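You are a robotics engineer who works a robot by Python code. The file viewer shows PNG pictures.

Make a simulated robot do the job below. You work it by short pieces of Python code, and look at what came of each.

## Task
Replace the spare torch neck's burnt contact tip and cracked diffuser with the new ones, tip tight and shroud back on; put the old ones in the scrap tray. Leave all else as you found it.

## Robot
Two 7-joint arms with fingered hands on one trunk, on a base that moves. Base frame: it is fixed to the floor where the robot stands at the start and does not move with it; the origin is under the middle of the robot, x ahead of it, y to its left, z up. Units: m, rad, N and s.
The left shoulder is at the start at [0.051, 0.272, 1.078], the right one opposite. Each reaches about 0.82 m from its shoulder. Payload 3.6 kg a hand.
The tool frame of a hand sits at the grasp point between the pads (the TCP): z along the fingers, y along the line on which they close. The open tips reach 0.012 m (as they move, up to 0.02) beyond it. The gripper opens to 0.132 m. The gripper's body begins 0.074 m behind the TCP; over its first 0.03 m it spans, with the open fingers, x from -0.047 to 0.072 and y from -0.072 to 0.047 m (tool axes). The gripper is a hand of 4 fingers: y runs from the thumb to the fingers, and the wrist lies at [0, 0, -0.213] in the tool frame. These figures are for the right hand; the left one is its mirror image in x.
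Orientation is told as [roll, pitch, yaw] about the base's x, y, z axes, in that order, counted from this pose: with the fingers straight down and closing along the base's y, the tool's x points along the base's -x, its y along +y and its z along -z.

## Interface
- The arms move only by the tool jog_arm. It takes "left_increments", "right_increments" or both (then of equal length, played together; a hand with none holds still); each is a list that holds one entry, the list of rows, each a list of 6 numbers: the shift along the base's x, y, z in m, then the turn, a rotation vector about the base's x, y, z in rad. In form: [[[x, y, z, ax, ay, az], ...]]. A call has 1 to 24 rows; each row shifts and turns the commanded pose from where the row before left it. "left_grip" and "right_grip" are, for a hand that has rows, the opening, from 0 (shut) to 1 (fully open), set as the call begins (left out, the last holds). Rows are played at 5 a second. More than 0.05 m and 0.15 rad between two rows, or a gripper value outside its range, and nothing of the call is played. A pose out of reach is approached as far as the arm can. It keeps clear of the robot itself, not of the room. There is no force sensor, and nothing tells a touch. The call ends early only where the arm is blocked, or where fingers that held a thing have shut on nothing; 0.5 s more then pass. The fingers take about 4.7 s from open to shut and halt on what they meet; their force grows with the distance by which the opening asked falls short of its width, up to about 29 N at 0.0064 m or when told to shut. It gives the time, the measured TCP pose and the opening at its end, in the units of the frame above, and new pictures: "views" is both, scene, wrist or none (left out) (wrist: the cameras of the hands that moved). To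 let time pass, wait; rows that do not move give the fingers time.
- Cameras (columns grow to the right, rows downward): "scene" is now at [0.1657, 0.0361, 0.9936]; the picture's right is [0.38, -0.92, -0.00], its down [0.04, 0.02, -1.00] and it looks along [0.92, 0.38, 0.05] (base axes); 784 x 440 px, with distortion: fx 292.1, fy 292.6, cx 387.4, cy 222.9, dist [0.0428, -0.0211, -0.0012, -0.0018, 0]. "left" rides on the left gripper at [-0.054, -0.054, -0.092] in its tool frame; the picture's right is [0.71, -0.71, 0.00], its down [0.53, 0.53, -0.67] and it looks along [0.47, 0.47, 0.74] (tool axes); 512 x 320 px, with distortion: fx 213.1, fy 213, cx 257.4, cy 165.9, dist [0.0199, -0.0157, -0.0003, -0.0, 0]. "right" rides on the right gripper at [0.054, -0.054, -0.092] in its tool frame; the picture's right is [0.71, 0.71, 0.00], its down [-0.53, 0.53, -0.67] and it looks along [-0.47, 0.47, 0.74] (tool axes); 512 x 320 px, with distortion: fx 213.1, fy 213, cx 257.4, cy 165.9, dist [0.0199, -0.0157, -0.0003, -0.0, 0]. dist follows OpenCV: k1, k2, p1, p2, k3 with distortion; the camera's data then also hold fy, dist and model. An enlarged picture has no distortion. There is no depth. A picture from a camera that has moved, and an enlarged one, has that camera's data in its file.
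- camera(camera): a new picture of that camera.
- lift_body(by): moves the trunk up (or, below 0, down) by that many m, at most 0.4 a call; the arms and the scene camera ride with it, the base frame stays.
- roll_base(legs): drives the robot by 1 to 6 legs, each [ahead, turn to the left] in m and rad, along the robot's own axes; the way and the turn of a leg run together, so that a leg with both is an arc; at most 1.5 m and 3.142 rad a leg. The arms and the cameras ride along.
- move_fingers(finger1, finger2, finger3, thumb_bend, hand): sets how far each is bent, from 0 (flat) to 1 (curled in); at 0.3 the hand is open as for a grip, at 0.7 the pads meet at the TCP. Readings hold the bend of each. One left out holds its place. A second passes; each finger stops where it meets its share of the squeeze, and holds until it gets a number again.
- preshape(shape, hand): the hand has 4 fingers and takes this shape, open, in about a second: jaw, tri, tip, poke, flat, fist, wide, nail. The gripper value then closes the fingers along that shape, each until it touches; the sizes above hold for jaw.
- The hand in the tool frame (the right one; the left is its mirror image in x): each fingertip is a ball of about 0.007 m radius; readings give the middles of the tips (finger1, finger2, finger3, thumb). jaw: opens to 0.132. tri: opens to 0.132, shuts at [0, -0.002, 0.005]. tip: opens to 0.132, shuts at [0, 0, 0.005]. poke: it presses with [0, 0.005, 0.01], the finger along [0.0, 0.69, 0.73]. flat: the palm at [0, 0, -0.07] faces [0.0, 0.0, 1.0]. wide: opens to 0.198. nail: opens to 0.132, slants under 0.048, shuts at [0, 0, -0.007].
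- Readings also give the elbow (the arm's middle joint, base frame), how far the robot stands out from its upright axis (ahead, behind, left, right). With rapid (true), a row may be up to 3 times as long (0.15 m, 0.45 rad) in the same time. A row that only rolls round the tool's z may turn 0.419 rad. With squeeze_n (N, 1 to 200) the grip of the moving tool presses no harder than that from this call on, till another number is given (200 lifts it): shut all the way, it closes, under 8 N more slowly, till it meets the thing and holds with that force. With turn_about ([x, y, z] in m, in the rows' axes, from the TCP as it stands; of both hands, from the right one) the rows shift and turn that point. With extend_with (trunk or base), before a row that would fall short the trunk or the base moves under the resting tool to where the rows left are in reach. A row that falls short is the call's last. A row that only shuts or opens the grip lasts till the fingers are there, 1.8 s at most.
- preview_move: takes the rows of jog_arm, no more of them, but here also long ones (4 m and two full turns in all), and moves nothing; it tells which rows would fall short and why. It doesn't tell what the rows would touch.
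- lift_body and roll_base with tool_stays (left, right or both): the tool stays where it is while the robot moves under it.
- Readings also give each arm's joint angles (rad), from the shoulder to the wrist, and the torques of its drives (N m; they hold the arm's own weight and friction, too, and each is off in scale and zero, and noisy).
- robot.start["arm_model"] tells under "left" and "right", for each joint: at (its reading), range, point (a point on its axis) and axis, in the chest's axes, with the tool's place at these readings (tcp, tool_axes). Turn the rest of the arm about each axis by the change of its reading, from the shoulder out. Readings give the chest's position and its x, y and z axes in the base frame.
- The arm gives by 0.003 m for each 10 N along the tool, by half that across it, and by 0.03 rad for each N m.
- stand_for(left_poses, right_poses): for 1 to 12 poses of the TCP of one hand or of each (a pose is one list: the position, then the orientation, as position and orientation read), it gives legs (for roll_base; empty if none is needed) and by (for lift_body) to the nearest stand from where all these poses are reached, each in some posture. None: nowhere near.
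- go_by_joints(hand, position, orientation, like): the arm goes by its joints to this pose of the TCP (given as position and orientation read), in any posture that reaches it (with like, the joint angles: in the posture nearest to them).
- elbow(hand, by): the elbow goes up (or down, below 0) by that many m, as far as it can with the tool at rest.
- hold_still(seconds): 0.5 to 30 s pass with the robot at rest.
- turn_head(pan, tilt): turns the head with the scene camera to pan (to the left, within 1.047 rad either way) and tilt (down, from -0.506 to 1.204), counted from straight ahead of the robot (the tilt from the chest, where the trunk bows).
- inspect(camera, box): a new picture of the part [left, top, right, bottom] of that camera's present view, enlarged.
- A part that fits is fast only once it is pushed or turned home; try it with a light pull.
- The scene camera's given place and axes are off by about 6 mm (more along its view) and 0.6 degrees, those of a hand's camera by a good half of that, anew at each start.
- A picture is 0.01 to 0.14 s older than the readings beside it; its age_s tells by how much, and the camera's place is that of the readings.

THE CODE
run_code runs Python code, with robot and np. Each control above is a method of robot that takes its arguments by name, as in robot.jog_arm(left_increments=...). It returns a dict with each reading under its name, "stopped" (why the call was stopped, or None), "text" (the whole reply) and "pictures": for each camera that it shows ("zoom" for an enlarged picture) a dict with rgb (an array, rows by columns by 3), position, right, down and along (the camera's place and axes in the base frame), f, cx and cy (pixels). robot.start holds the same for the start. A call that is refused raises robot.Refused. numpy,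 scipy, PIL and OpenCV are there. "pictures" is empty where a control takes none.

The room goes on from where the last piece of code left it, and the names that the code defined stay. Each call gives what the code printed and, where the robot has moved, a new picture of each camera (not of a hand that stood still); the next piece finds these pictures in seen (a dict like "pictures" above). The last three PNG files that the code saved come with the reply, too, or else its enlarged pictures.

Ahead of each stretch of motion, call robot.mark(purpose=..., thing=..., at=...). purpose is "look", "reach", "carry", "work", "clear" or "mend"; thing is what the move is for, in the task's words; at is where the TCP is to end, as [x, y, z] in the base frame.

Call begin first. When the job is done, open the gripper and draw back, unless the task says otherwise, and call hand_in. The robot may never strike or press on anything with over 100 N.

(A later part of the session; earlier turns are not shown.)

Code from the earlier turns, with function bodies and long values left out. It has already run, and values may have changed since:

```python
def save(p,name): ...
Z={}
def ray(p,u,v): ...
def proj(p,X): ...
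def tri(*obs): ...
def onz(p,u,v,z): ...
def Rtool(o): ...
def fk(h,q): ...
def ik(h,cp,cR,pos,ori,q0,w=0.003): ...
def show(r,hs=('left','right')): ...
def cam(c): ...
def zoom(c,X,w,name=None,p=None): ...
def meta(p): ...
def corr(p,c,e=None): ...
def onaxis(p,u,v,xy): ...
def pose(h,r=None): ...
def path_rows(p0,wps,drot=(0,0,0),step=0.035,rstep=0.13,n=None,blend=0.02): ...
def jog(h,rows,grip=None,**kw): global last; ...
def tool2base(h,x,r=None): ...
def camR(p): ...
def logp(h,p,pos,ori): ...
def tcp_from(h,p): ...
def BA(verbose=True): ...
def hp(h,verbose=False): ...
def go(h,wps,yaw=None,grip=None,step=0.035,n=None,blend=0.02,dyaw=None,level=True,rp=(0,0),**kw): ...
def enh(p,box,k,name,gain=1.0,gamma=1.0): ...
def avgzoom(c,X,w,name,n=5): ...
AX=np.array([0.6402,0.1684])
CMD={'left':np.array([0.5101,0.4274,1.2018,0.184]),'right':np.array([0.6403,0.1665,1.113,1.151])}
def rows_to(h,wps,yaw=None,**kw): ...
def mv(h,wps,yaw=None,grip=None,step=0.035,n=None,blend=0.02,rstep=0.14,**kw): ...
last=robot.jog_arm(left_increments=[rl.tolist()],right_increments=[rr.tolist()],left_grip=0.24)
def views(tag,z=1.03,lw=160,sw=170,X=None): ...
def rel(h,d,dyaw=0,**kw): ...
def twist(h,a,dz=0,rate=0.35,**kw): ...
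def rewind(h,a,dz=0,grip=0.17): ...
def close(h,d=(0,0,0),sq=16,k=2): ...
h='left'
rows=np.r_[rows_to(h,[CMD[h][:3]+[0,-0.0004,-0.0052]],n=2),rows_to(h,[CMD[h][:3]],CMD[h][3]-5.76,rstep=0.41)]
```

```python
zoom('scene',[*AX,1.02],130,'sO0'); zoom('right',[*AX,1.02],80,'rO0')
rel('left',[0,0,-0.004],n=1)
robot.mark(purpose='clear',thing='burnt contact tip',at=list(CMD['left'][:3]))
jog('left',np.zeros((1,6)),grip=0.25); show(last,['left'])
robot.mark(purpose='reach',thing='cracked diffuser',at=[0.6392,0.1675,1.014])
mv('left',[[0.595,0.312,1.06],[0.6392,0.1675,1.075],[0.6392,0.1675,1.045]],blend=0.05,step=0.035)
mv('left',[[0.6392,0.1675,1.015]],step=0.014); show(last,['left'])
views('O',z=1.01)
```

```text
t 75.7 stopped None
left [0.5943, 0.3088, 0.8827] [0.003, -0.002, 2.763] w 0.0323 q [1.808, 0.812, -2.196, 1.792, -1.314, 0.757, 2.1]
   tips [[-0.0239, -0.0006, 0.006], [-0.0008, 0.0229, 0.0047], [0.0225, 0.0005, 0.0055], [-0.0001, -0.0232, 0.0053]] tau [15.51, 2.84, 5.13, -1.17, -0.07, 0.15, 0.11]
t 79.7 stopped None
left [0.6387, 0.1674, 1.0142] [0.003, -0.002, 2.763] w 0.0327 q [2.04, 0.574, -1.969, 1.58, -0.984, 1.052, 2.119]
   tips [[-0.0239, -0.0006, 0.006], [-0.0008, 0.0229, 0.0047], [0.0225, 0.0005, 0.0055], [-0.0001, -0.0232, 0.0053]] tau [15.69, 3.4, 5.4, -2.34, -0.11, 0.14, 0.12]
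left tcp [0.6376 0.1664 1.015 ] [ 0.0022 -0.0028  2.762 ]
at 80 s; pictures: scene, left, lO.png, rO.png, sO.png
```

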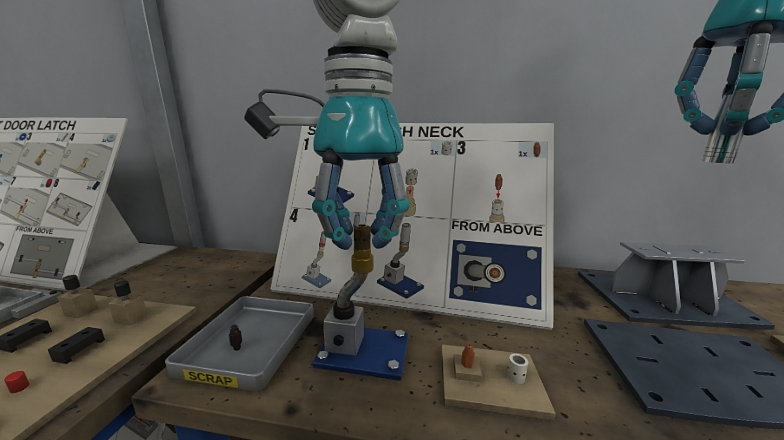

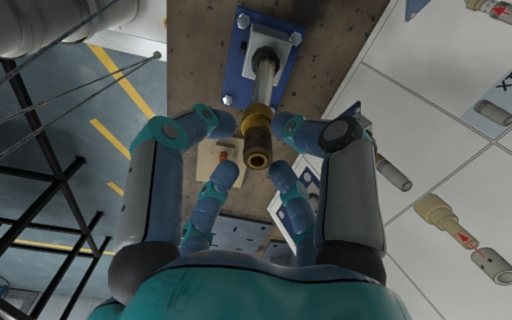

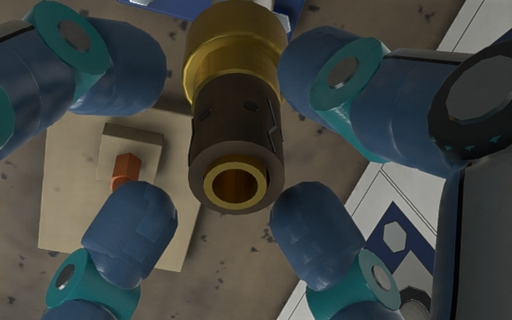

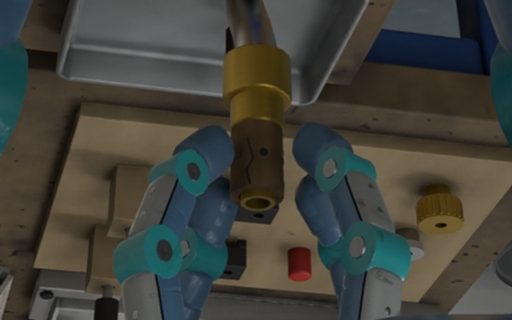

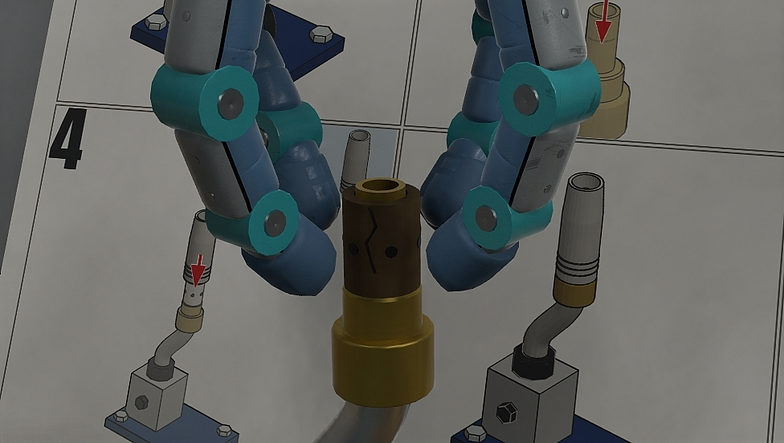

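```python
close('left',(0.0019,0.0008,0),sq=8,k=4); show(last,['left'])
views('P',z=1.01)
```

```text
t 81.2 stopped None
left [0.6392, 0.1677, 1.0153] [0.003, -0.002, 2.763] w 0.011 q [2.039, 0.572, -1.967, 1.571, -0.984, 1.058, 2.114]
   tips [[-0.0122, 0.0005, 0.005], [0.0004, 0.013, 0.0043], [0.0126, 0.0004, 0.0048], [0.0001, -0.0119, 0.0048]] tau [15.54, 3.33, 5.55, -2.52, -0.09, 0.02, 0.11]
left tcp [0.64   0.1666 1.0153] [ 0.0027 -0.0004  2.7613]
at 81 s; pictures: scene, left, lP.png, rP.png, sP.png
```

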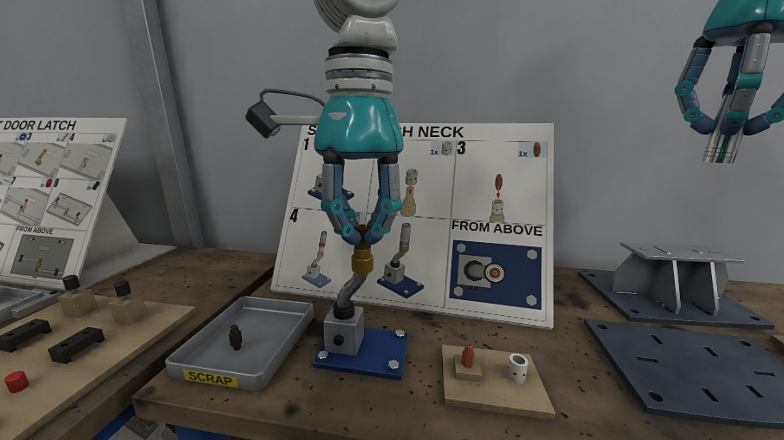

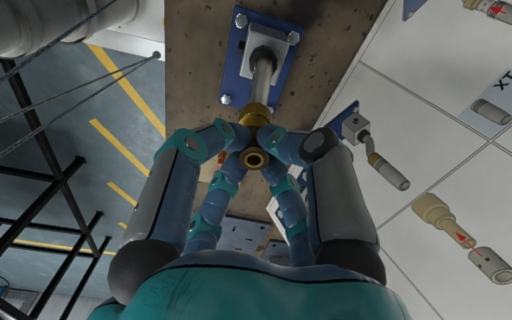

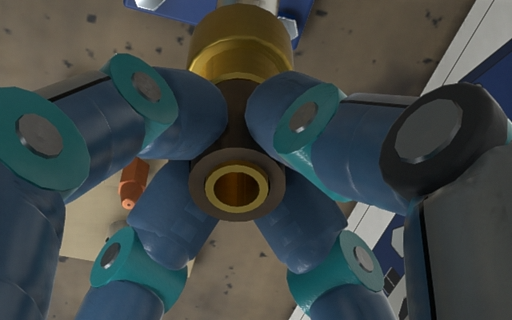

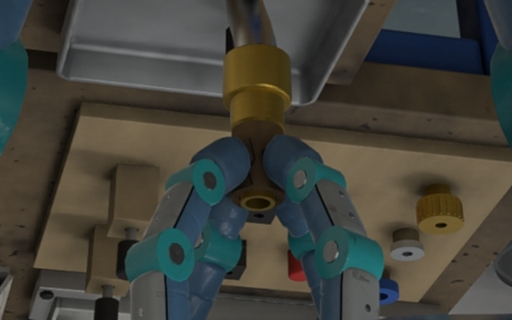

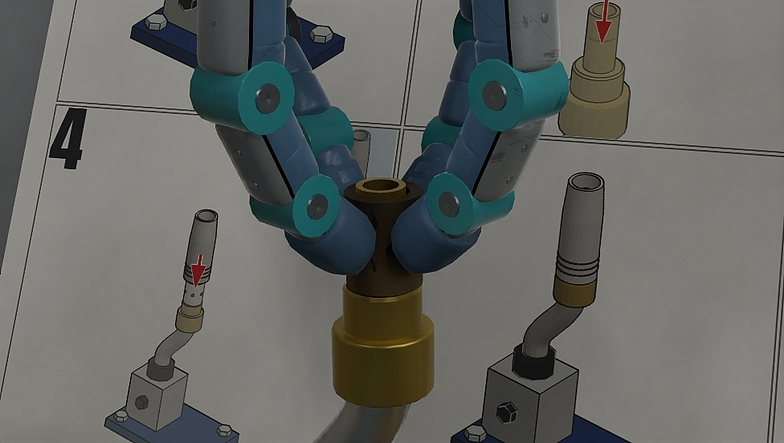

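```python
robot.mark(purpose='work',thing='cracked diffuser',at=list(CMD['left'][:3]+[0,0,0.034]))
rel('left',[0,0,0.034],step=0.008); show(last,['left']); print(CMD)
views('Q',z=1.03)
```

```text
t 82.9 stopped None
left [0.6409, 0.1672, 1.0499] [0.003, 0.0, 2.763] w 0.011 q [2.082, 0.602, -1.936, 1.555, -0.944, 1.126, 2.089]
   tips [[-0.0122, 0.0005, 0.005], [-0.0002, 0.0122, 0.0055], [0.0126, 0.0004, 0.0048], [0.0001, -0.0119, 0.0048]] tau [15.84, 3.12, 5.77, -2.67, -0.12, 0.17, 0.14]
{'left': array([0.6411, 0.1683, 1.049 , 2.757 ]), 'right': array([ 0.772, -0.177,  1.125,  1.151])}
left tcp [0.6415 0.1666 1.0489] [0.0018 0.001  2.7642]
at 83 s; pictures: scene, left, lQ.png, rQ.png, sQ.png
```

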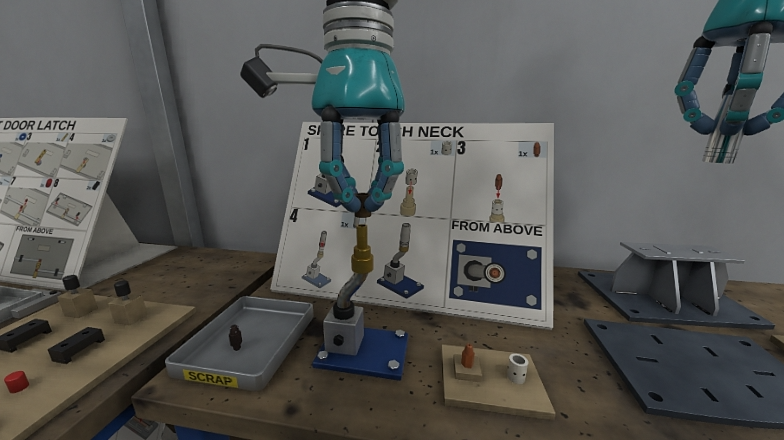

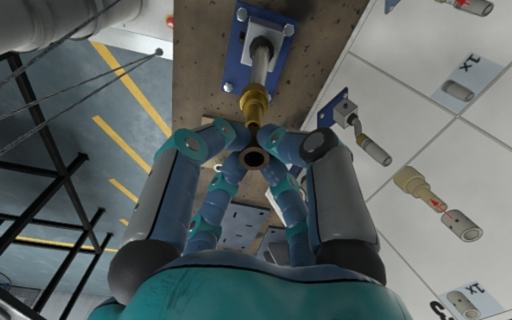

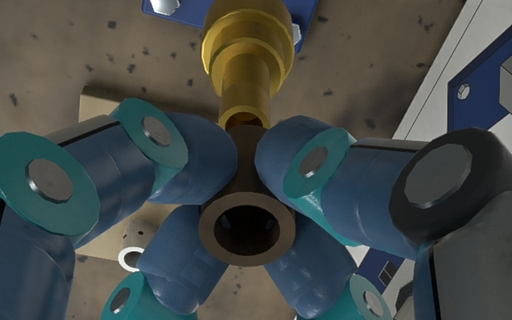

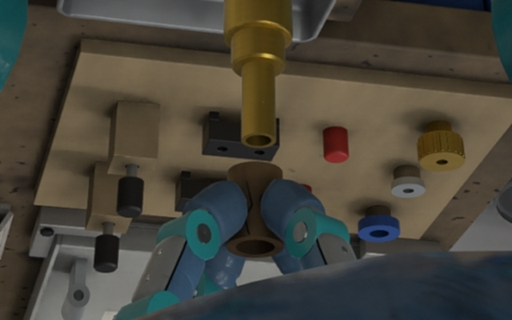

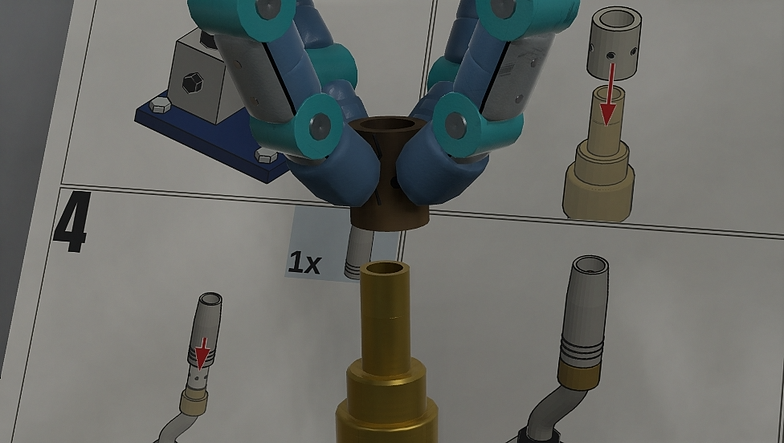

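```python
robot.mark(purpose='carry',thing='cracked diffuser',at=[0.630,0.322,0.882])
mv('left',[[0.630,0.322,1.045],[0.630,0.322,0.905]],blend=0.06,step=0.035)
mv('left',[[0.630,0.322,0.8825]],step=0.012); show(last,['left'])
zoom('scene',[0.62,0.312,0.875],200,'sR0')
robot.mark(purpose='clear',thing='cracked diffuser',at=list(CMD['left'][:3]))
jog('left',np.zeros((1,6)),grip=0.22)
ND=np.array([0.6485,-0.001])
robot.mark(purpose='reach',thing='new diffuser',at=[*ND,0.889])
mv('left',[[0.630,0.322,1.08],[*ND,1.08],[*ND,0.918]],blend=0.07,step=0.04); show(last,['left'])
hp('left',1); zoom('left',[*ND,0.90],160,'lR'); zoom('scene',[*ND,0.895],170,'sR');
```

```text
t 86.5 stopped None
left [0.6291, 0.32, 0.883] [0.003, -0.002, 2.763] w 0.0119 q [1.758, 0.792, -2.142, 1.628, -1.23, 0.826, 1.951]
   tips [[-0.0122, 0.0005, 0.005], [-0.0005, 0.0127, 0.0053], [0.0126, 0.0004, 0.0048], [0.0001, -0.0119, 0.0048]] tau [15.54, 2.4, 4.87, -1.47, -0.07, 0.06, 0.13]
t 92.6 stopped None
left [0.6457, -0.0007, 0.9166] [0.005, -0.002, 2.763] w 0.0278 q [1.812, 0.028, -1.808, 1.065, -1.138, 1.134, 2.267]
   tips [[-0.0213, 0.0006, 0.0057], [0.0003, 0.0212, 0.0053], [0.021, -0.0001, 0.0054], [-0.0002, -0.0209, 0.0049]] tau [15.76, 4.93, 4.93, -1.63, -0.12, 0.0, 0.16]
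left tcp [ 0.6454 -0.0019  0.9163] [ 0.0032 -0.0012  2.7613]
at 93 s; pictures: scene, left, sR0.png, lR.png, sR.png
```

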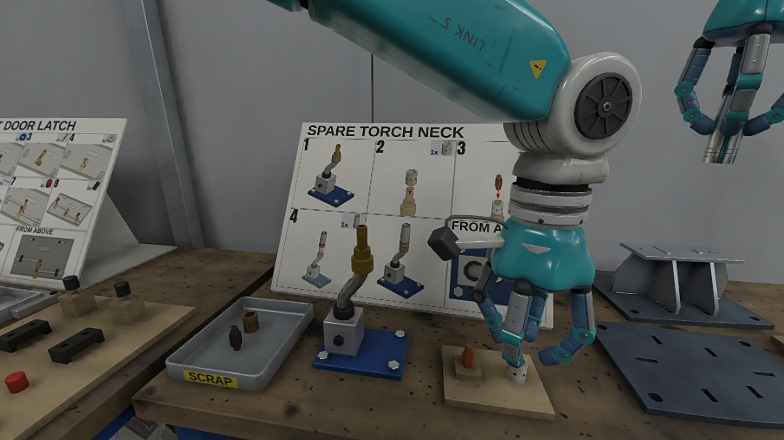

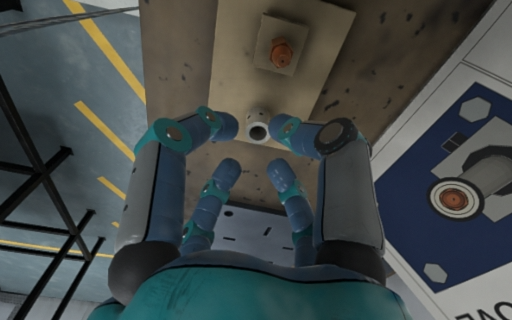

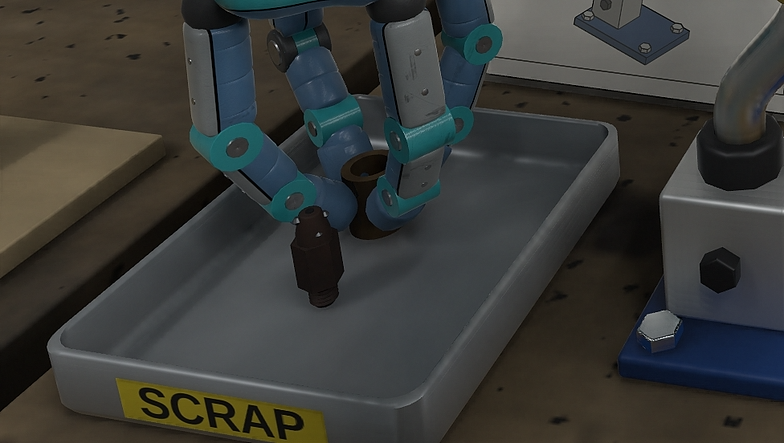

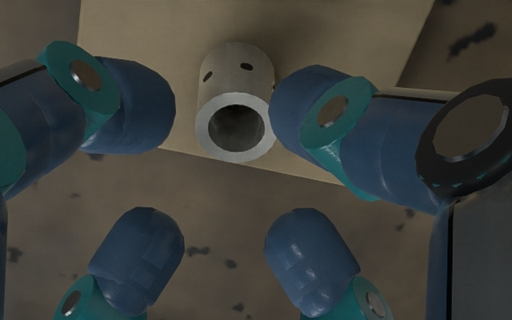

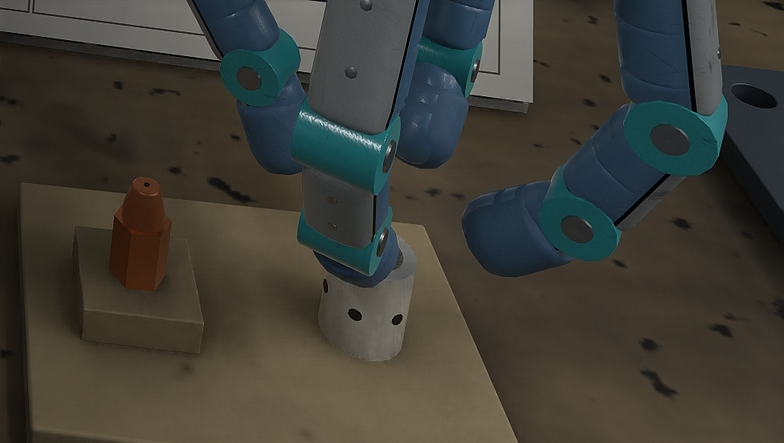

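```python
def toolcam(p,h='left'):
    s=-1 if h=='left' else 1
    q=dict(p); q['position']=np.array([s*0.054,-0.054,-0.092])+(LOFF if h=='left' else ROFF)
    q['right']=np.array([0.7071,s*0.7071,0]); q['down']=np.array([-s*0.526,0.526,-0.668]); q['along']=np.array([-s*0.4724,0.4724,0.744]); return q
LOFF=np.zeros(3); ROFF=np.zeros(3)
a=onz(toolcam(Z['lP']),237.5,184,-0.0025); b=onz(toolcam(Z['lQ']),247,229.5,-0.0025); print(a,b)
print('fingers',onz(toolcam(Z['lR']),222.5,105,0.005),onz(toolcam(Z['lR']),224.5,240,0.005))
LOFF=np.r_[-(a[:2]+b[:2])/2+[0.0002,0.0003],0]; print(LOFF)
d=onz(toolcam(Z['lR']),235.5,128,0.026); print('tool',d,'dia',np.linalg.norm(onz(toolcam(Z['lR']),195,128,0.026)-onz(toolcam(Z['lR']),276.5,128,0.026)))
pp,RR,o=hp('left'); pm=(pp+pose('left')[0])/2; print(RR@d,pm+RR@d,CMD['left'])
Z['lRf']=seen['left']; d2=onz(toolcam(Z['lRf']),282,58,0.015); print('new tip',pm+RR@d2)
zoom('left',[0.6394,0.0484,0.893],80,'lR2');
```

```text
[-0.0022  0.0003 -0.0025] [-0.0021  0.0004 -0.0025]
fingers [-0.0137 -0.0108  0.005 ] [0.0075 0.0103 0.005 ]
[ 0.0023 -0.      0.    ]
tool [0.003  0.0005 0.026 ] dia 0.016640333101460753
[ 0.0025 -0.0016 -0.026 ] [ 0.6481 -0.0029  0.8905] [ 0.6485 -0.001   0.918   2.757 ]
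new tip [0.6395 0.0458 0.9013]
at 93 s; pictures: lR2.png
```

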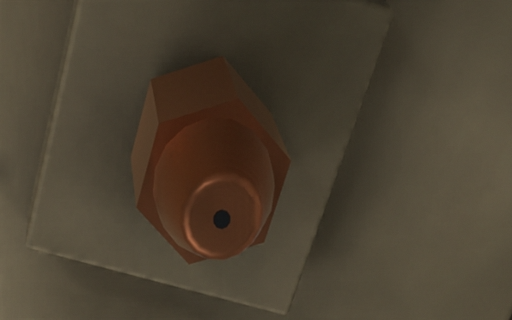

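```python
LOFF=LOFF-0.007*np.array([0.4724,0.4724,0.744])
print(pm+RR@onz(toolcam(Z['lR']),235.5,128,0.026), pm+RR@onz(toolcam(Z['lR2']),221.5,219,0.015))
hx=np.array([pm+RR@onz(toolcam(Z['lR2']),u,v,0.0238) for u,v in [(160,122),(240,98),(290,159),(264,242),(190,263),(138,206)]]); c=hx.mean(0); print(c,np.degrees(np.arctan2(*(hx-c)[:,1::-1].T)),np.linalg.norm(hx-c,axis=1))
mv('left',[[0.650,-0.0015,0.910],[0.650,-0.0015,0.8905]],step=0.012); show(last,['left'])
hp('left',1); zoom('left',[*ND,0.888],160,'lS'); zoom('scene',[*ND,0.885],170,'sS');
```

```text
[ 0.6476 -0.0017  0.8905] [0.6397 0.0478 0.9013]
[0.6397 0.048  0.8925] [ 158.935    98.5049   39.8419  -21.5038  -80.6527 -141.0458] [0.0064 0.0063 0.0063 0.0064 0.0064 0.0063]
t 93.9 stopped None
left [0.6479, -0.0011, 0.8901] [0.003, -0.002, 2.763] w 0.0278 q [1.717, -0.007, -1.765, 1.002, -1.246, 1.155, 2.267]
   tips [[-0.0213, 0.0006, 0.0057], [0.0003, 0.0212, 0.0053], [0.021, -0.0001, 0.0054], [-0.0002, -0.0209, 0.0049]] tau [15.94, 4.41, 5.33, -1.2, -0.03, 0.06, 0.15]
left tcp [ 0.648  -0.0035  0.8908] [ 0.0019 -0.0006  2.7609]
at 94 s; pictures: scene, left, lS.png, sS.png
```

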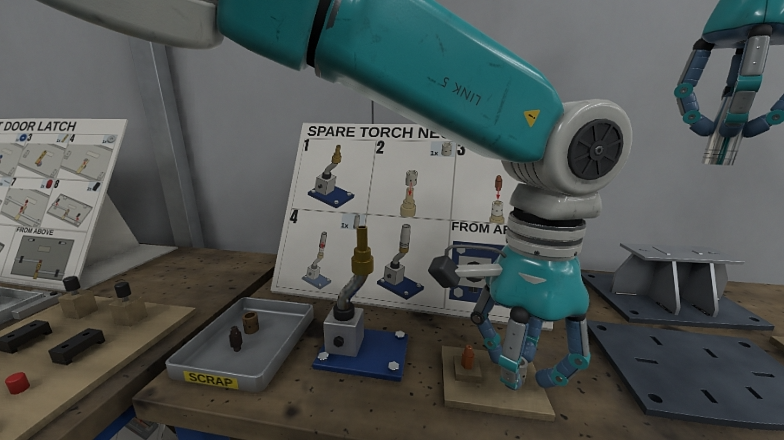

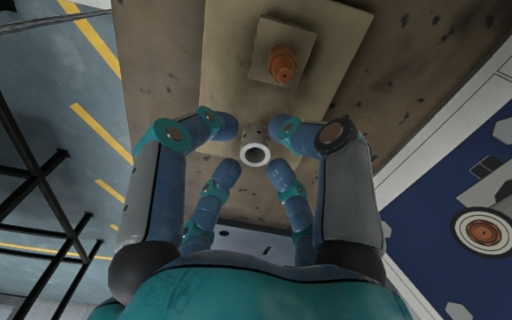

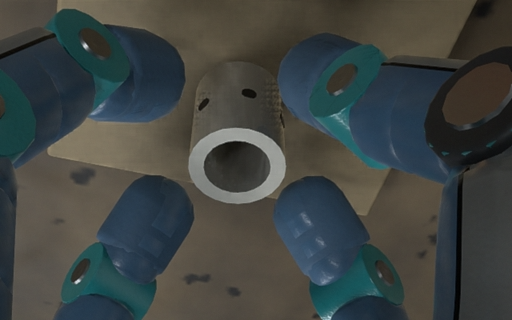

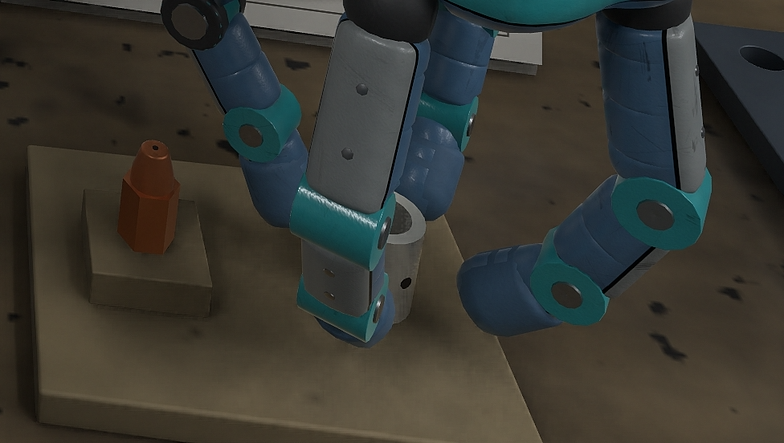

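```python
d=onz(toolcam(Z['lS']),237,166,0.0); print(d,RR@d)
close('left',(0.0003,0,-0.0015),sq=8,k=4); show(last,['left'])
zoom('left',[*ND,0.888],160,'lT0')
robot.mark(purpose='carry',thing='new diffuser',at=[0.640,0.168,1.016])
rel('left',[0,0,0.025],step=0.01); show(last,['left'])
hp('left',1); zoom('left',[*ND,0.913],160,'lT'); zoom('scene',[*ND,0.895],170,'sT');
```

```text
[-0.0003 -0.0008  0.    ] [ 0.      0.0008 -0.    ]
t 95.4 stopped None
left [0.6491, -0.0035, 0.8888] [0.003, -0.002, 2.763] w 0.0097 q [1.712, -0.012, -1.766, 0.99, -1.244, 1.157, 2.258]
   tips [[-0.0129, 0.0001, 0.0057], [-0.0004, 0.0132, 0.0052], [0.0121, 0.0002, 0.0048], [0.0004, -0.0118, 0.0059]] tau [15.66, 3.66, 5.52, -1.46, -0.07, 0.07, 0.11]
t 96.7 stopped None
left [0.6476, -0.0039, 0.9129] [0.003, -0.002, 2.763] w 0.0097 q [1.756, 0.019, -1.742, 1.03, -1.227, 1.183, 2.272]
   tips [[-0.0129, 0.0001, 0.0057], [0.0003, 0.0124, 0.0062], [0.0121, 0.0002, 0.0048], [0.0004, -0.0118, 0.0059]] tau [15.06, 3.88, 5.69, -1.94, -0.07, 0.2, 0.08]
left tcp [ 0.6487 -0.0028  0.9124] [ 0.0017 -0.0014  2.7627]
at 97 s; pictures: scene, left, lT0.png, lT.png, sT.png
```

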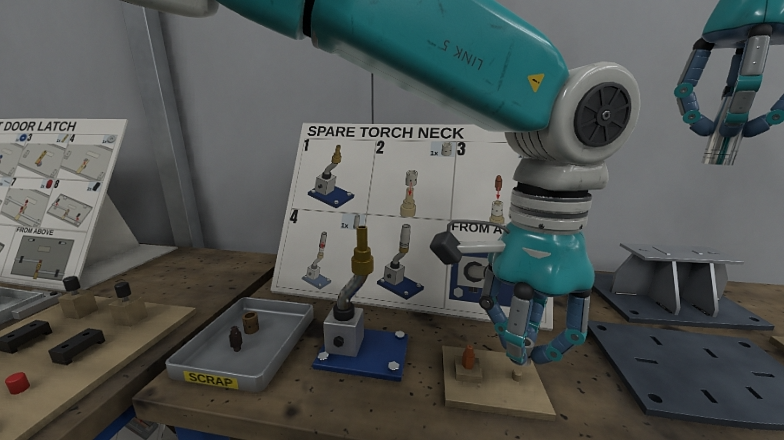

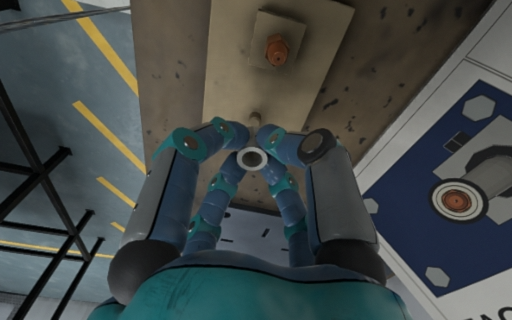

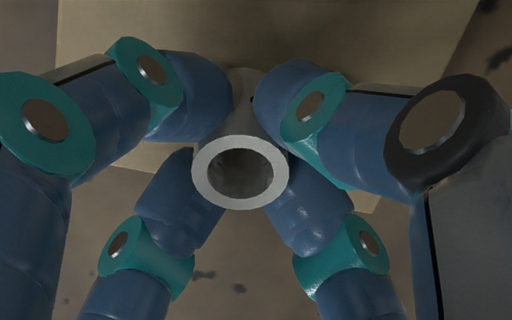

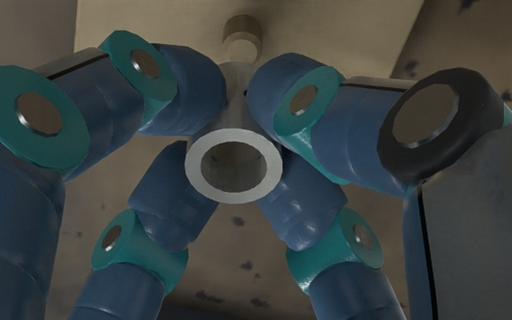

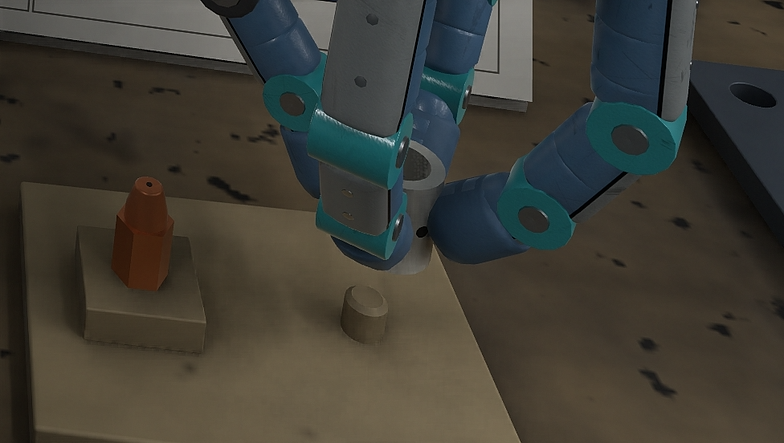

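```python
mv('left',[[0.650,-0.0015,1.075],[0.6405,0.1685,1.075],[0.6405,0.1685,1.058]],blend=0.06,step=0.035)
mv('left',[[0.6405,0.1685,1.046]],n=3); show(last,['left'])
views('U',z=1.028,sw=130,lw=100)
```

```text
t 100.5 stopped None
left [0.6395, 0.1665, 1.0454] [0.003, -0.002, 2.763] w 0.0097 q [1.881, 0.644, -1.658, 1.566, -1.185, 1.306, 2.208]
   tips [[-0.0129, 0.0001, 0.0057], [-0.0001, 0.0125, 0.0048], [0.0121, 0.0002, 0.0048], [0.0004, -0.0118, 0.0059]] tau [16.29, 3.65, 7.02, -1.75, -0.06, 0.08, 0.09]
left tcp [0.6409 0.1668 1.0457] [ 0.0024 -0.0013  2.7623]
at 100 s; pictures: scene, left, lU.png, rU.png, sU.png
```

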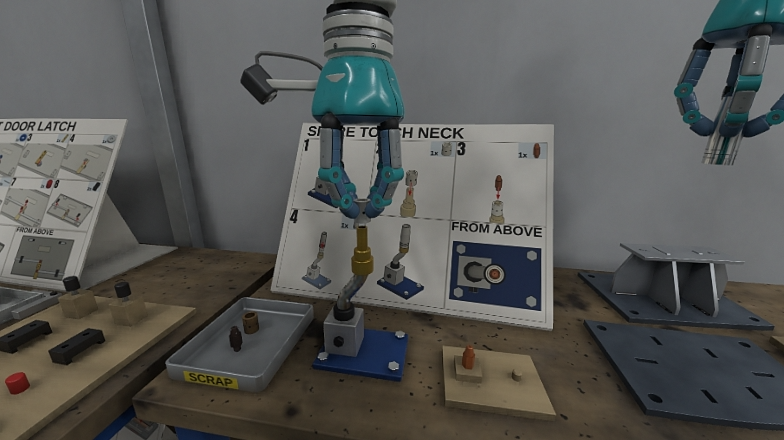

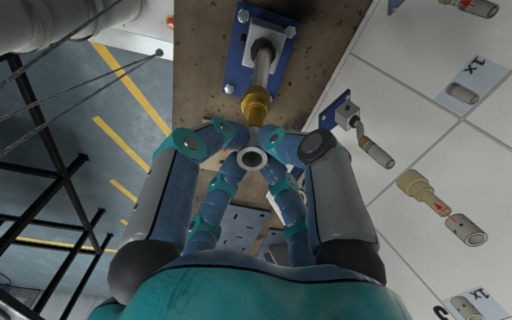

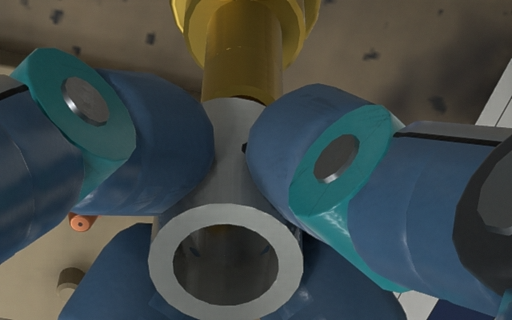

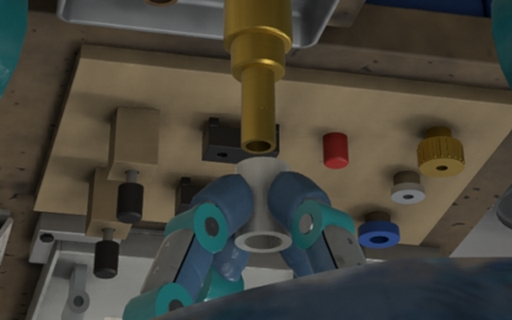

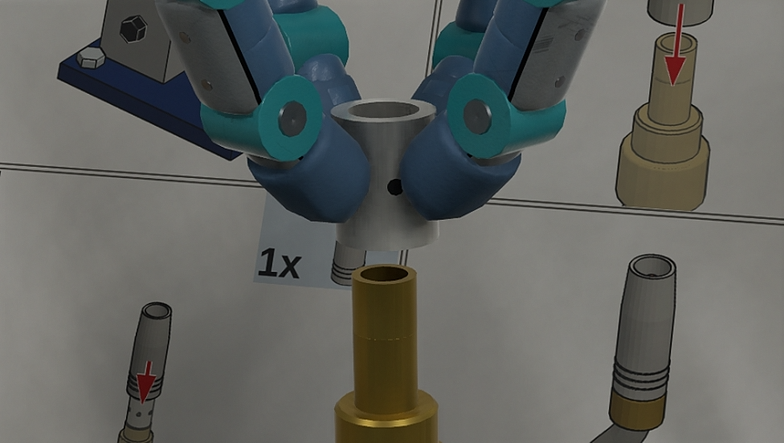

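```python
enh(Z['sU'],[310,80,470,330],4,'a.png',gain=1.8); enh(Z['rU'],[205,110,315,265],6,'b.png',gain=1.8)
```

```text
at 100 s; pictures: a.png, b.png
```

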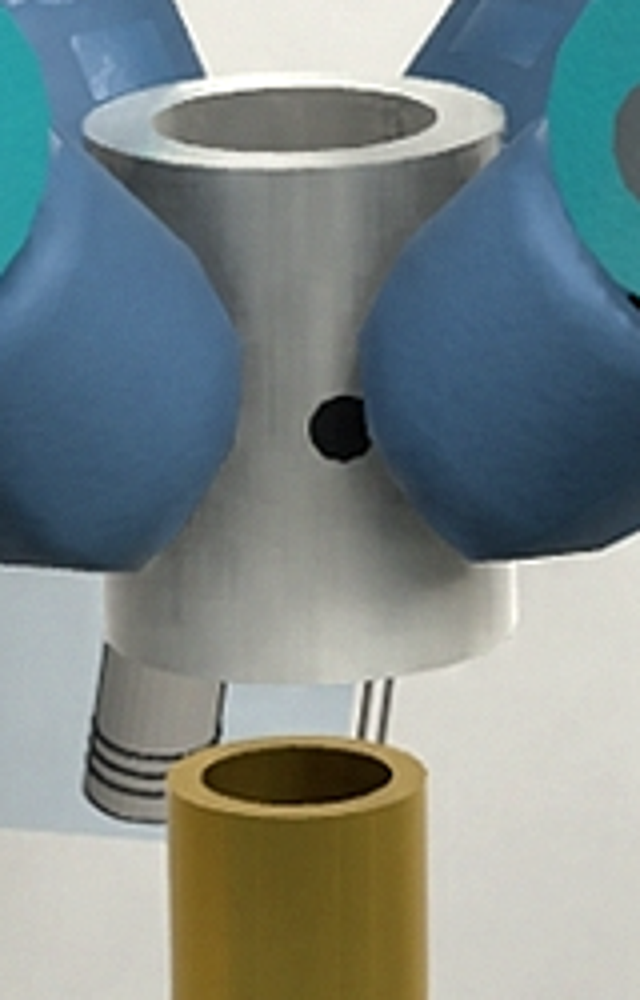

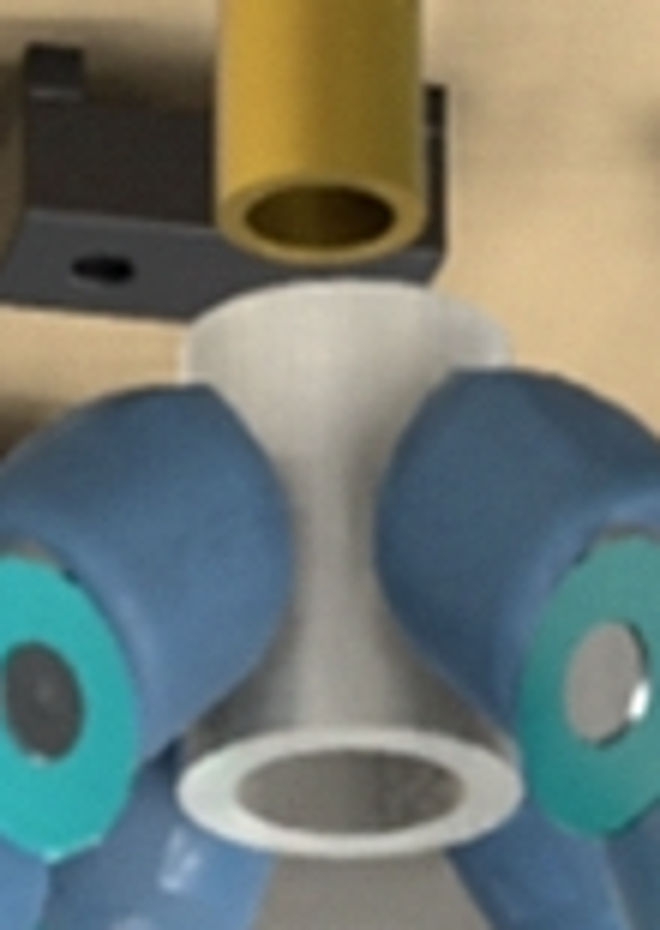

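```python
rel('left',[0.0009,0.0012,-0.0035],n=2); show(last,['left'])
def pair(tag,z=1.028):
    zoom('right',[*AX,z],80,'r'+tag); zoom('scene',[*AX,z],130,'s'+tag)
    enh(Z['s'+tag],[310,100,470,350],4,'a.png',gain=1.8); enh(Z['r'+tag],[205,100,315,255],6,'b.png',gain=1.8)
pair('V')
```

```text
t 101.4 stopped None
left [0.6405, 0.1688, 1.042] [0.003, -0.002, 2.763] w 0.0095 q [1.874, 0.646, -1.662, 1.567, -1.19, 1.299, 2.204]
   tips [[-0.0129, 0.0001, 0.0057], [-0.0002, 0.0131, 0.0063], [0.0121, 0.0002, 0.0048], [0.0004, -0.0118, 0.0059]] tau [16.1, 3.85, 6.72, -1.73, -0.06, 0.14, 0.11]
at 101 s; pictures: scene, left, sV.png, a.png, b.png
```

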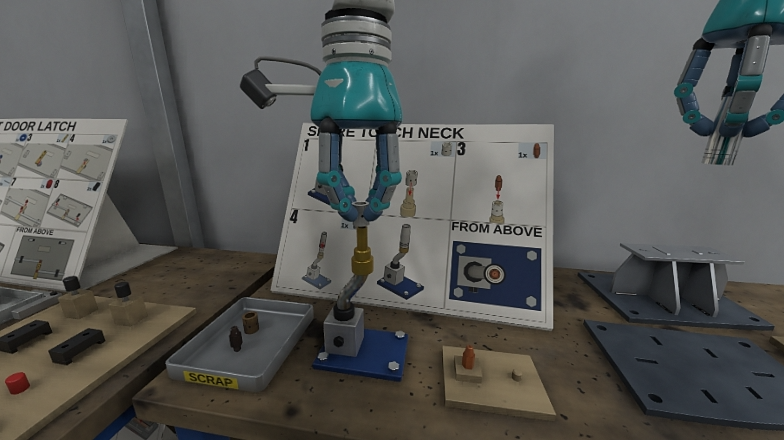

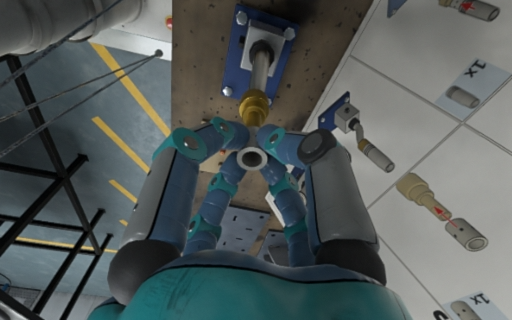

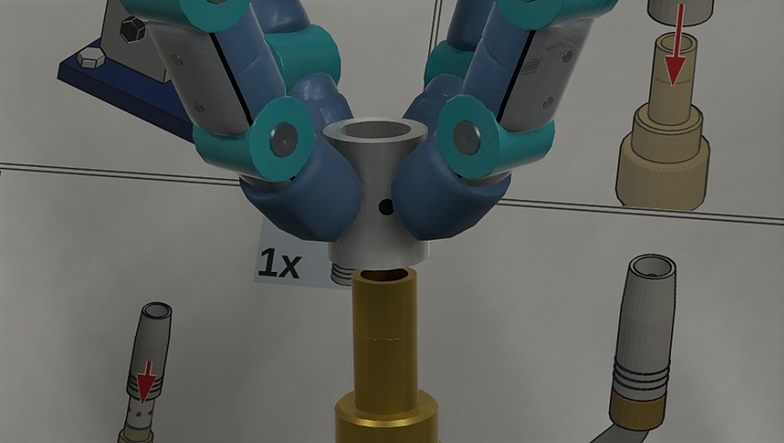

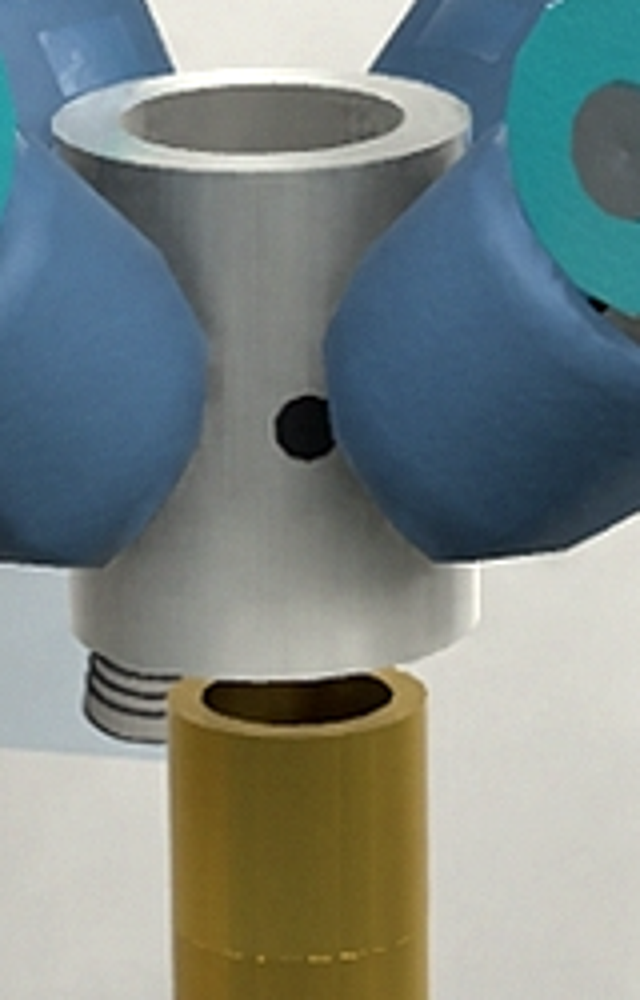

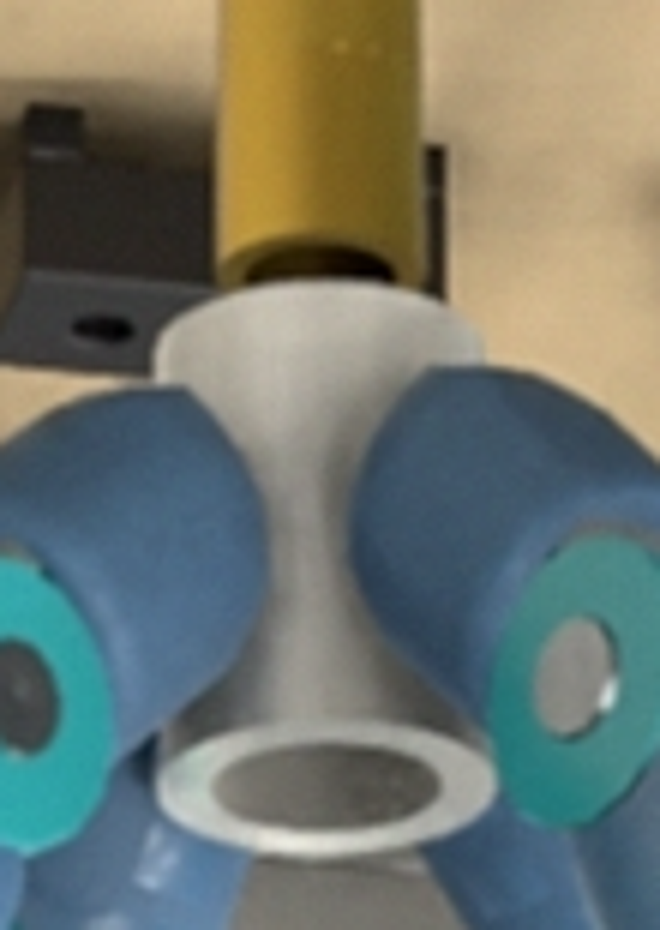

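```python
rel('left',[0.0002,-0.0006,-0.0018],n=1); show(last,['left'])
pair('W')
```

```text
t 102.1 stopped None
left [0.6404, 0.1692, 1.0421] [0.003, -0.002, 2.763] w 0.0095 q [1.873, 0.644, -1.663, 1.567, -1.192, 1.297, 2.206]
   tips [[-0.0129, 0.0001, 0.0057], [-0.0002, 0.0131, 0.0063], [0.0121, 0.0002, 0.0048], [0.0004, -0.0118, 0.0059]] tau [16.07, 3.15, 7.02, -1.76, -0.09, 0.16, 0.09]
at 102 s; pictures: scene, sW.png, a.png, b.png
```

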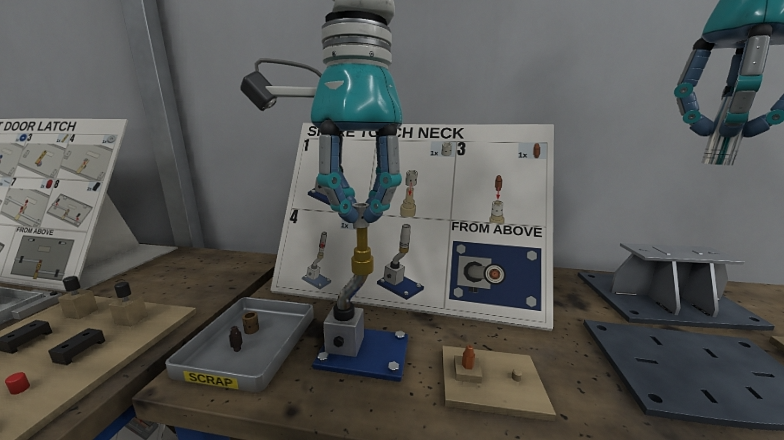

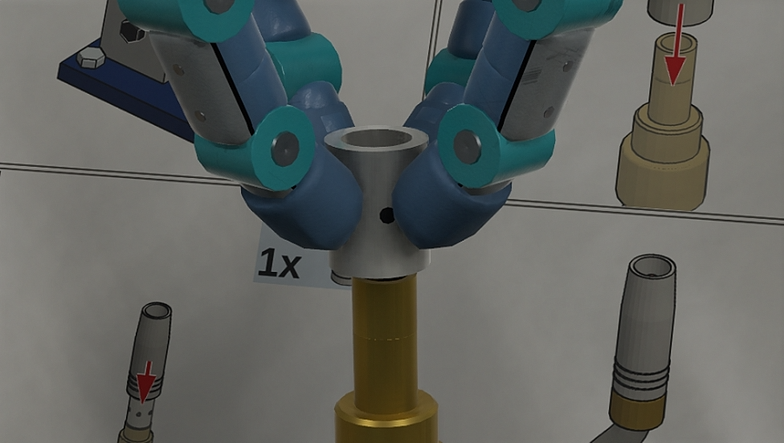

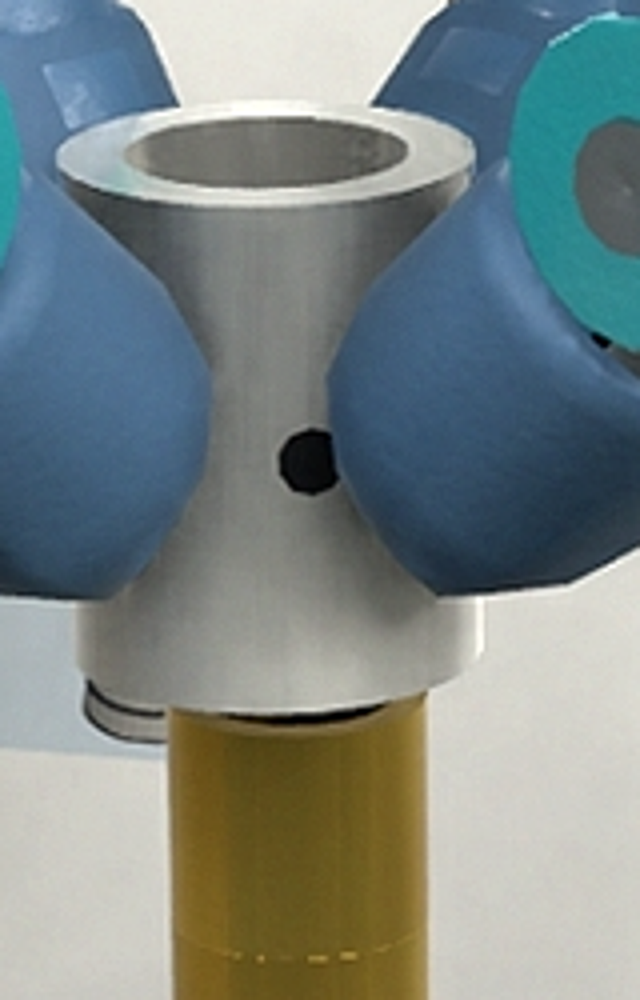

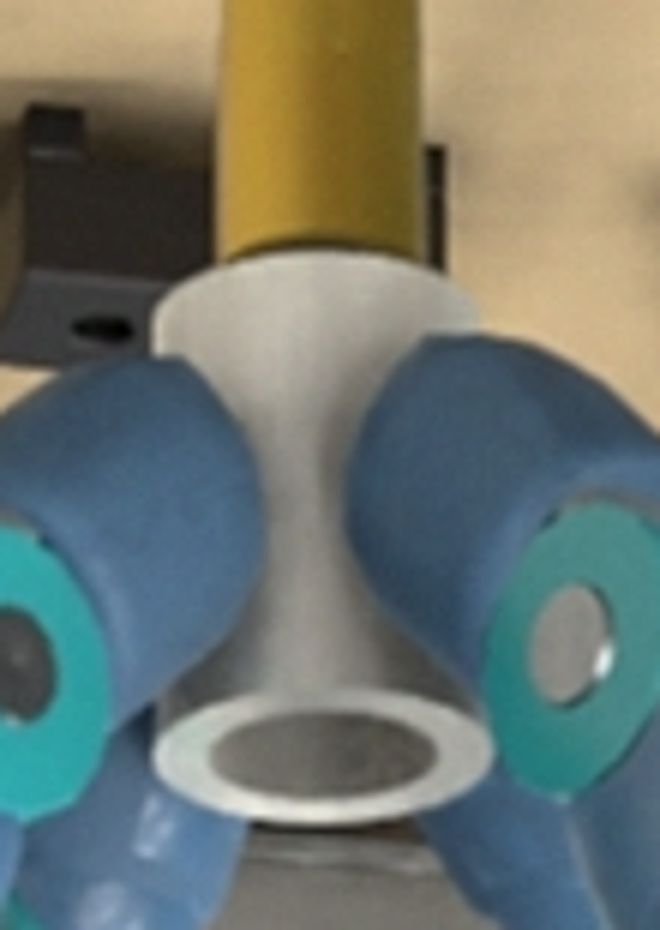

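```python
rows=np.r_[rows_to(h,[CMD[h][:3]+[0.0,-0.0006,-0.0007]],n=1),rows_to(h,[CMD[h][:3]+[0,0,-0.004]],n=4)]
jog(h,rows); show(last,['left'])
pair('X')
```

```text
t 103.6 stopped None
left [0.6403, 0.1684, 1.0359] [0.003, -0.002, 2.763] w 0.0096 q [1.866, 0.639, -1.667, 1.566, -1.199, 1.29, 2.21]
   tips [[-0.0129, 0.0001, 0.0057], [-0.0002, 0.0131, 0.0063], [0.0121, 0.0002, 0.0048], [0.0004, -0.0118, 0.0059]] tau [16.02, 3.88, 7.04, -1.67, -0.11, 0.16, 0.1]
at 104 s; pictures: scene, left, sX.png, a.png, b.png
```

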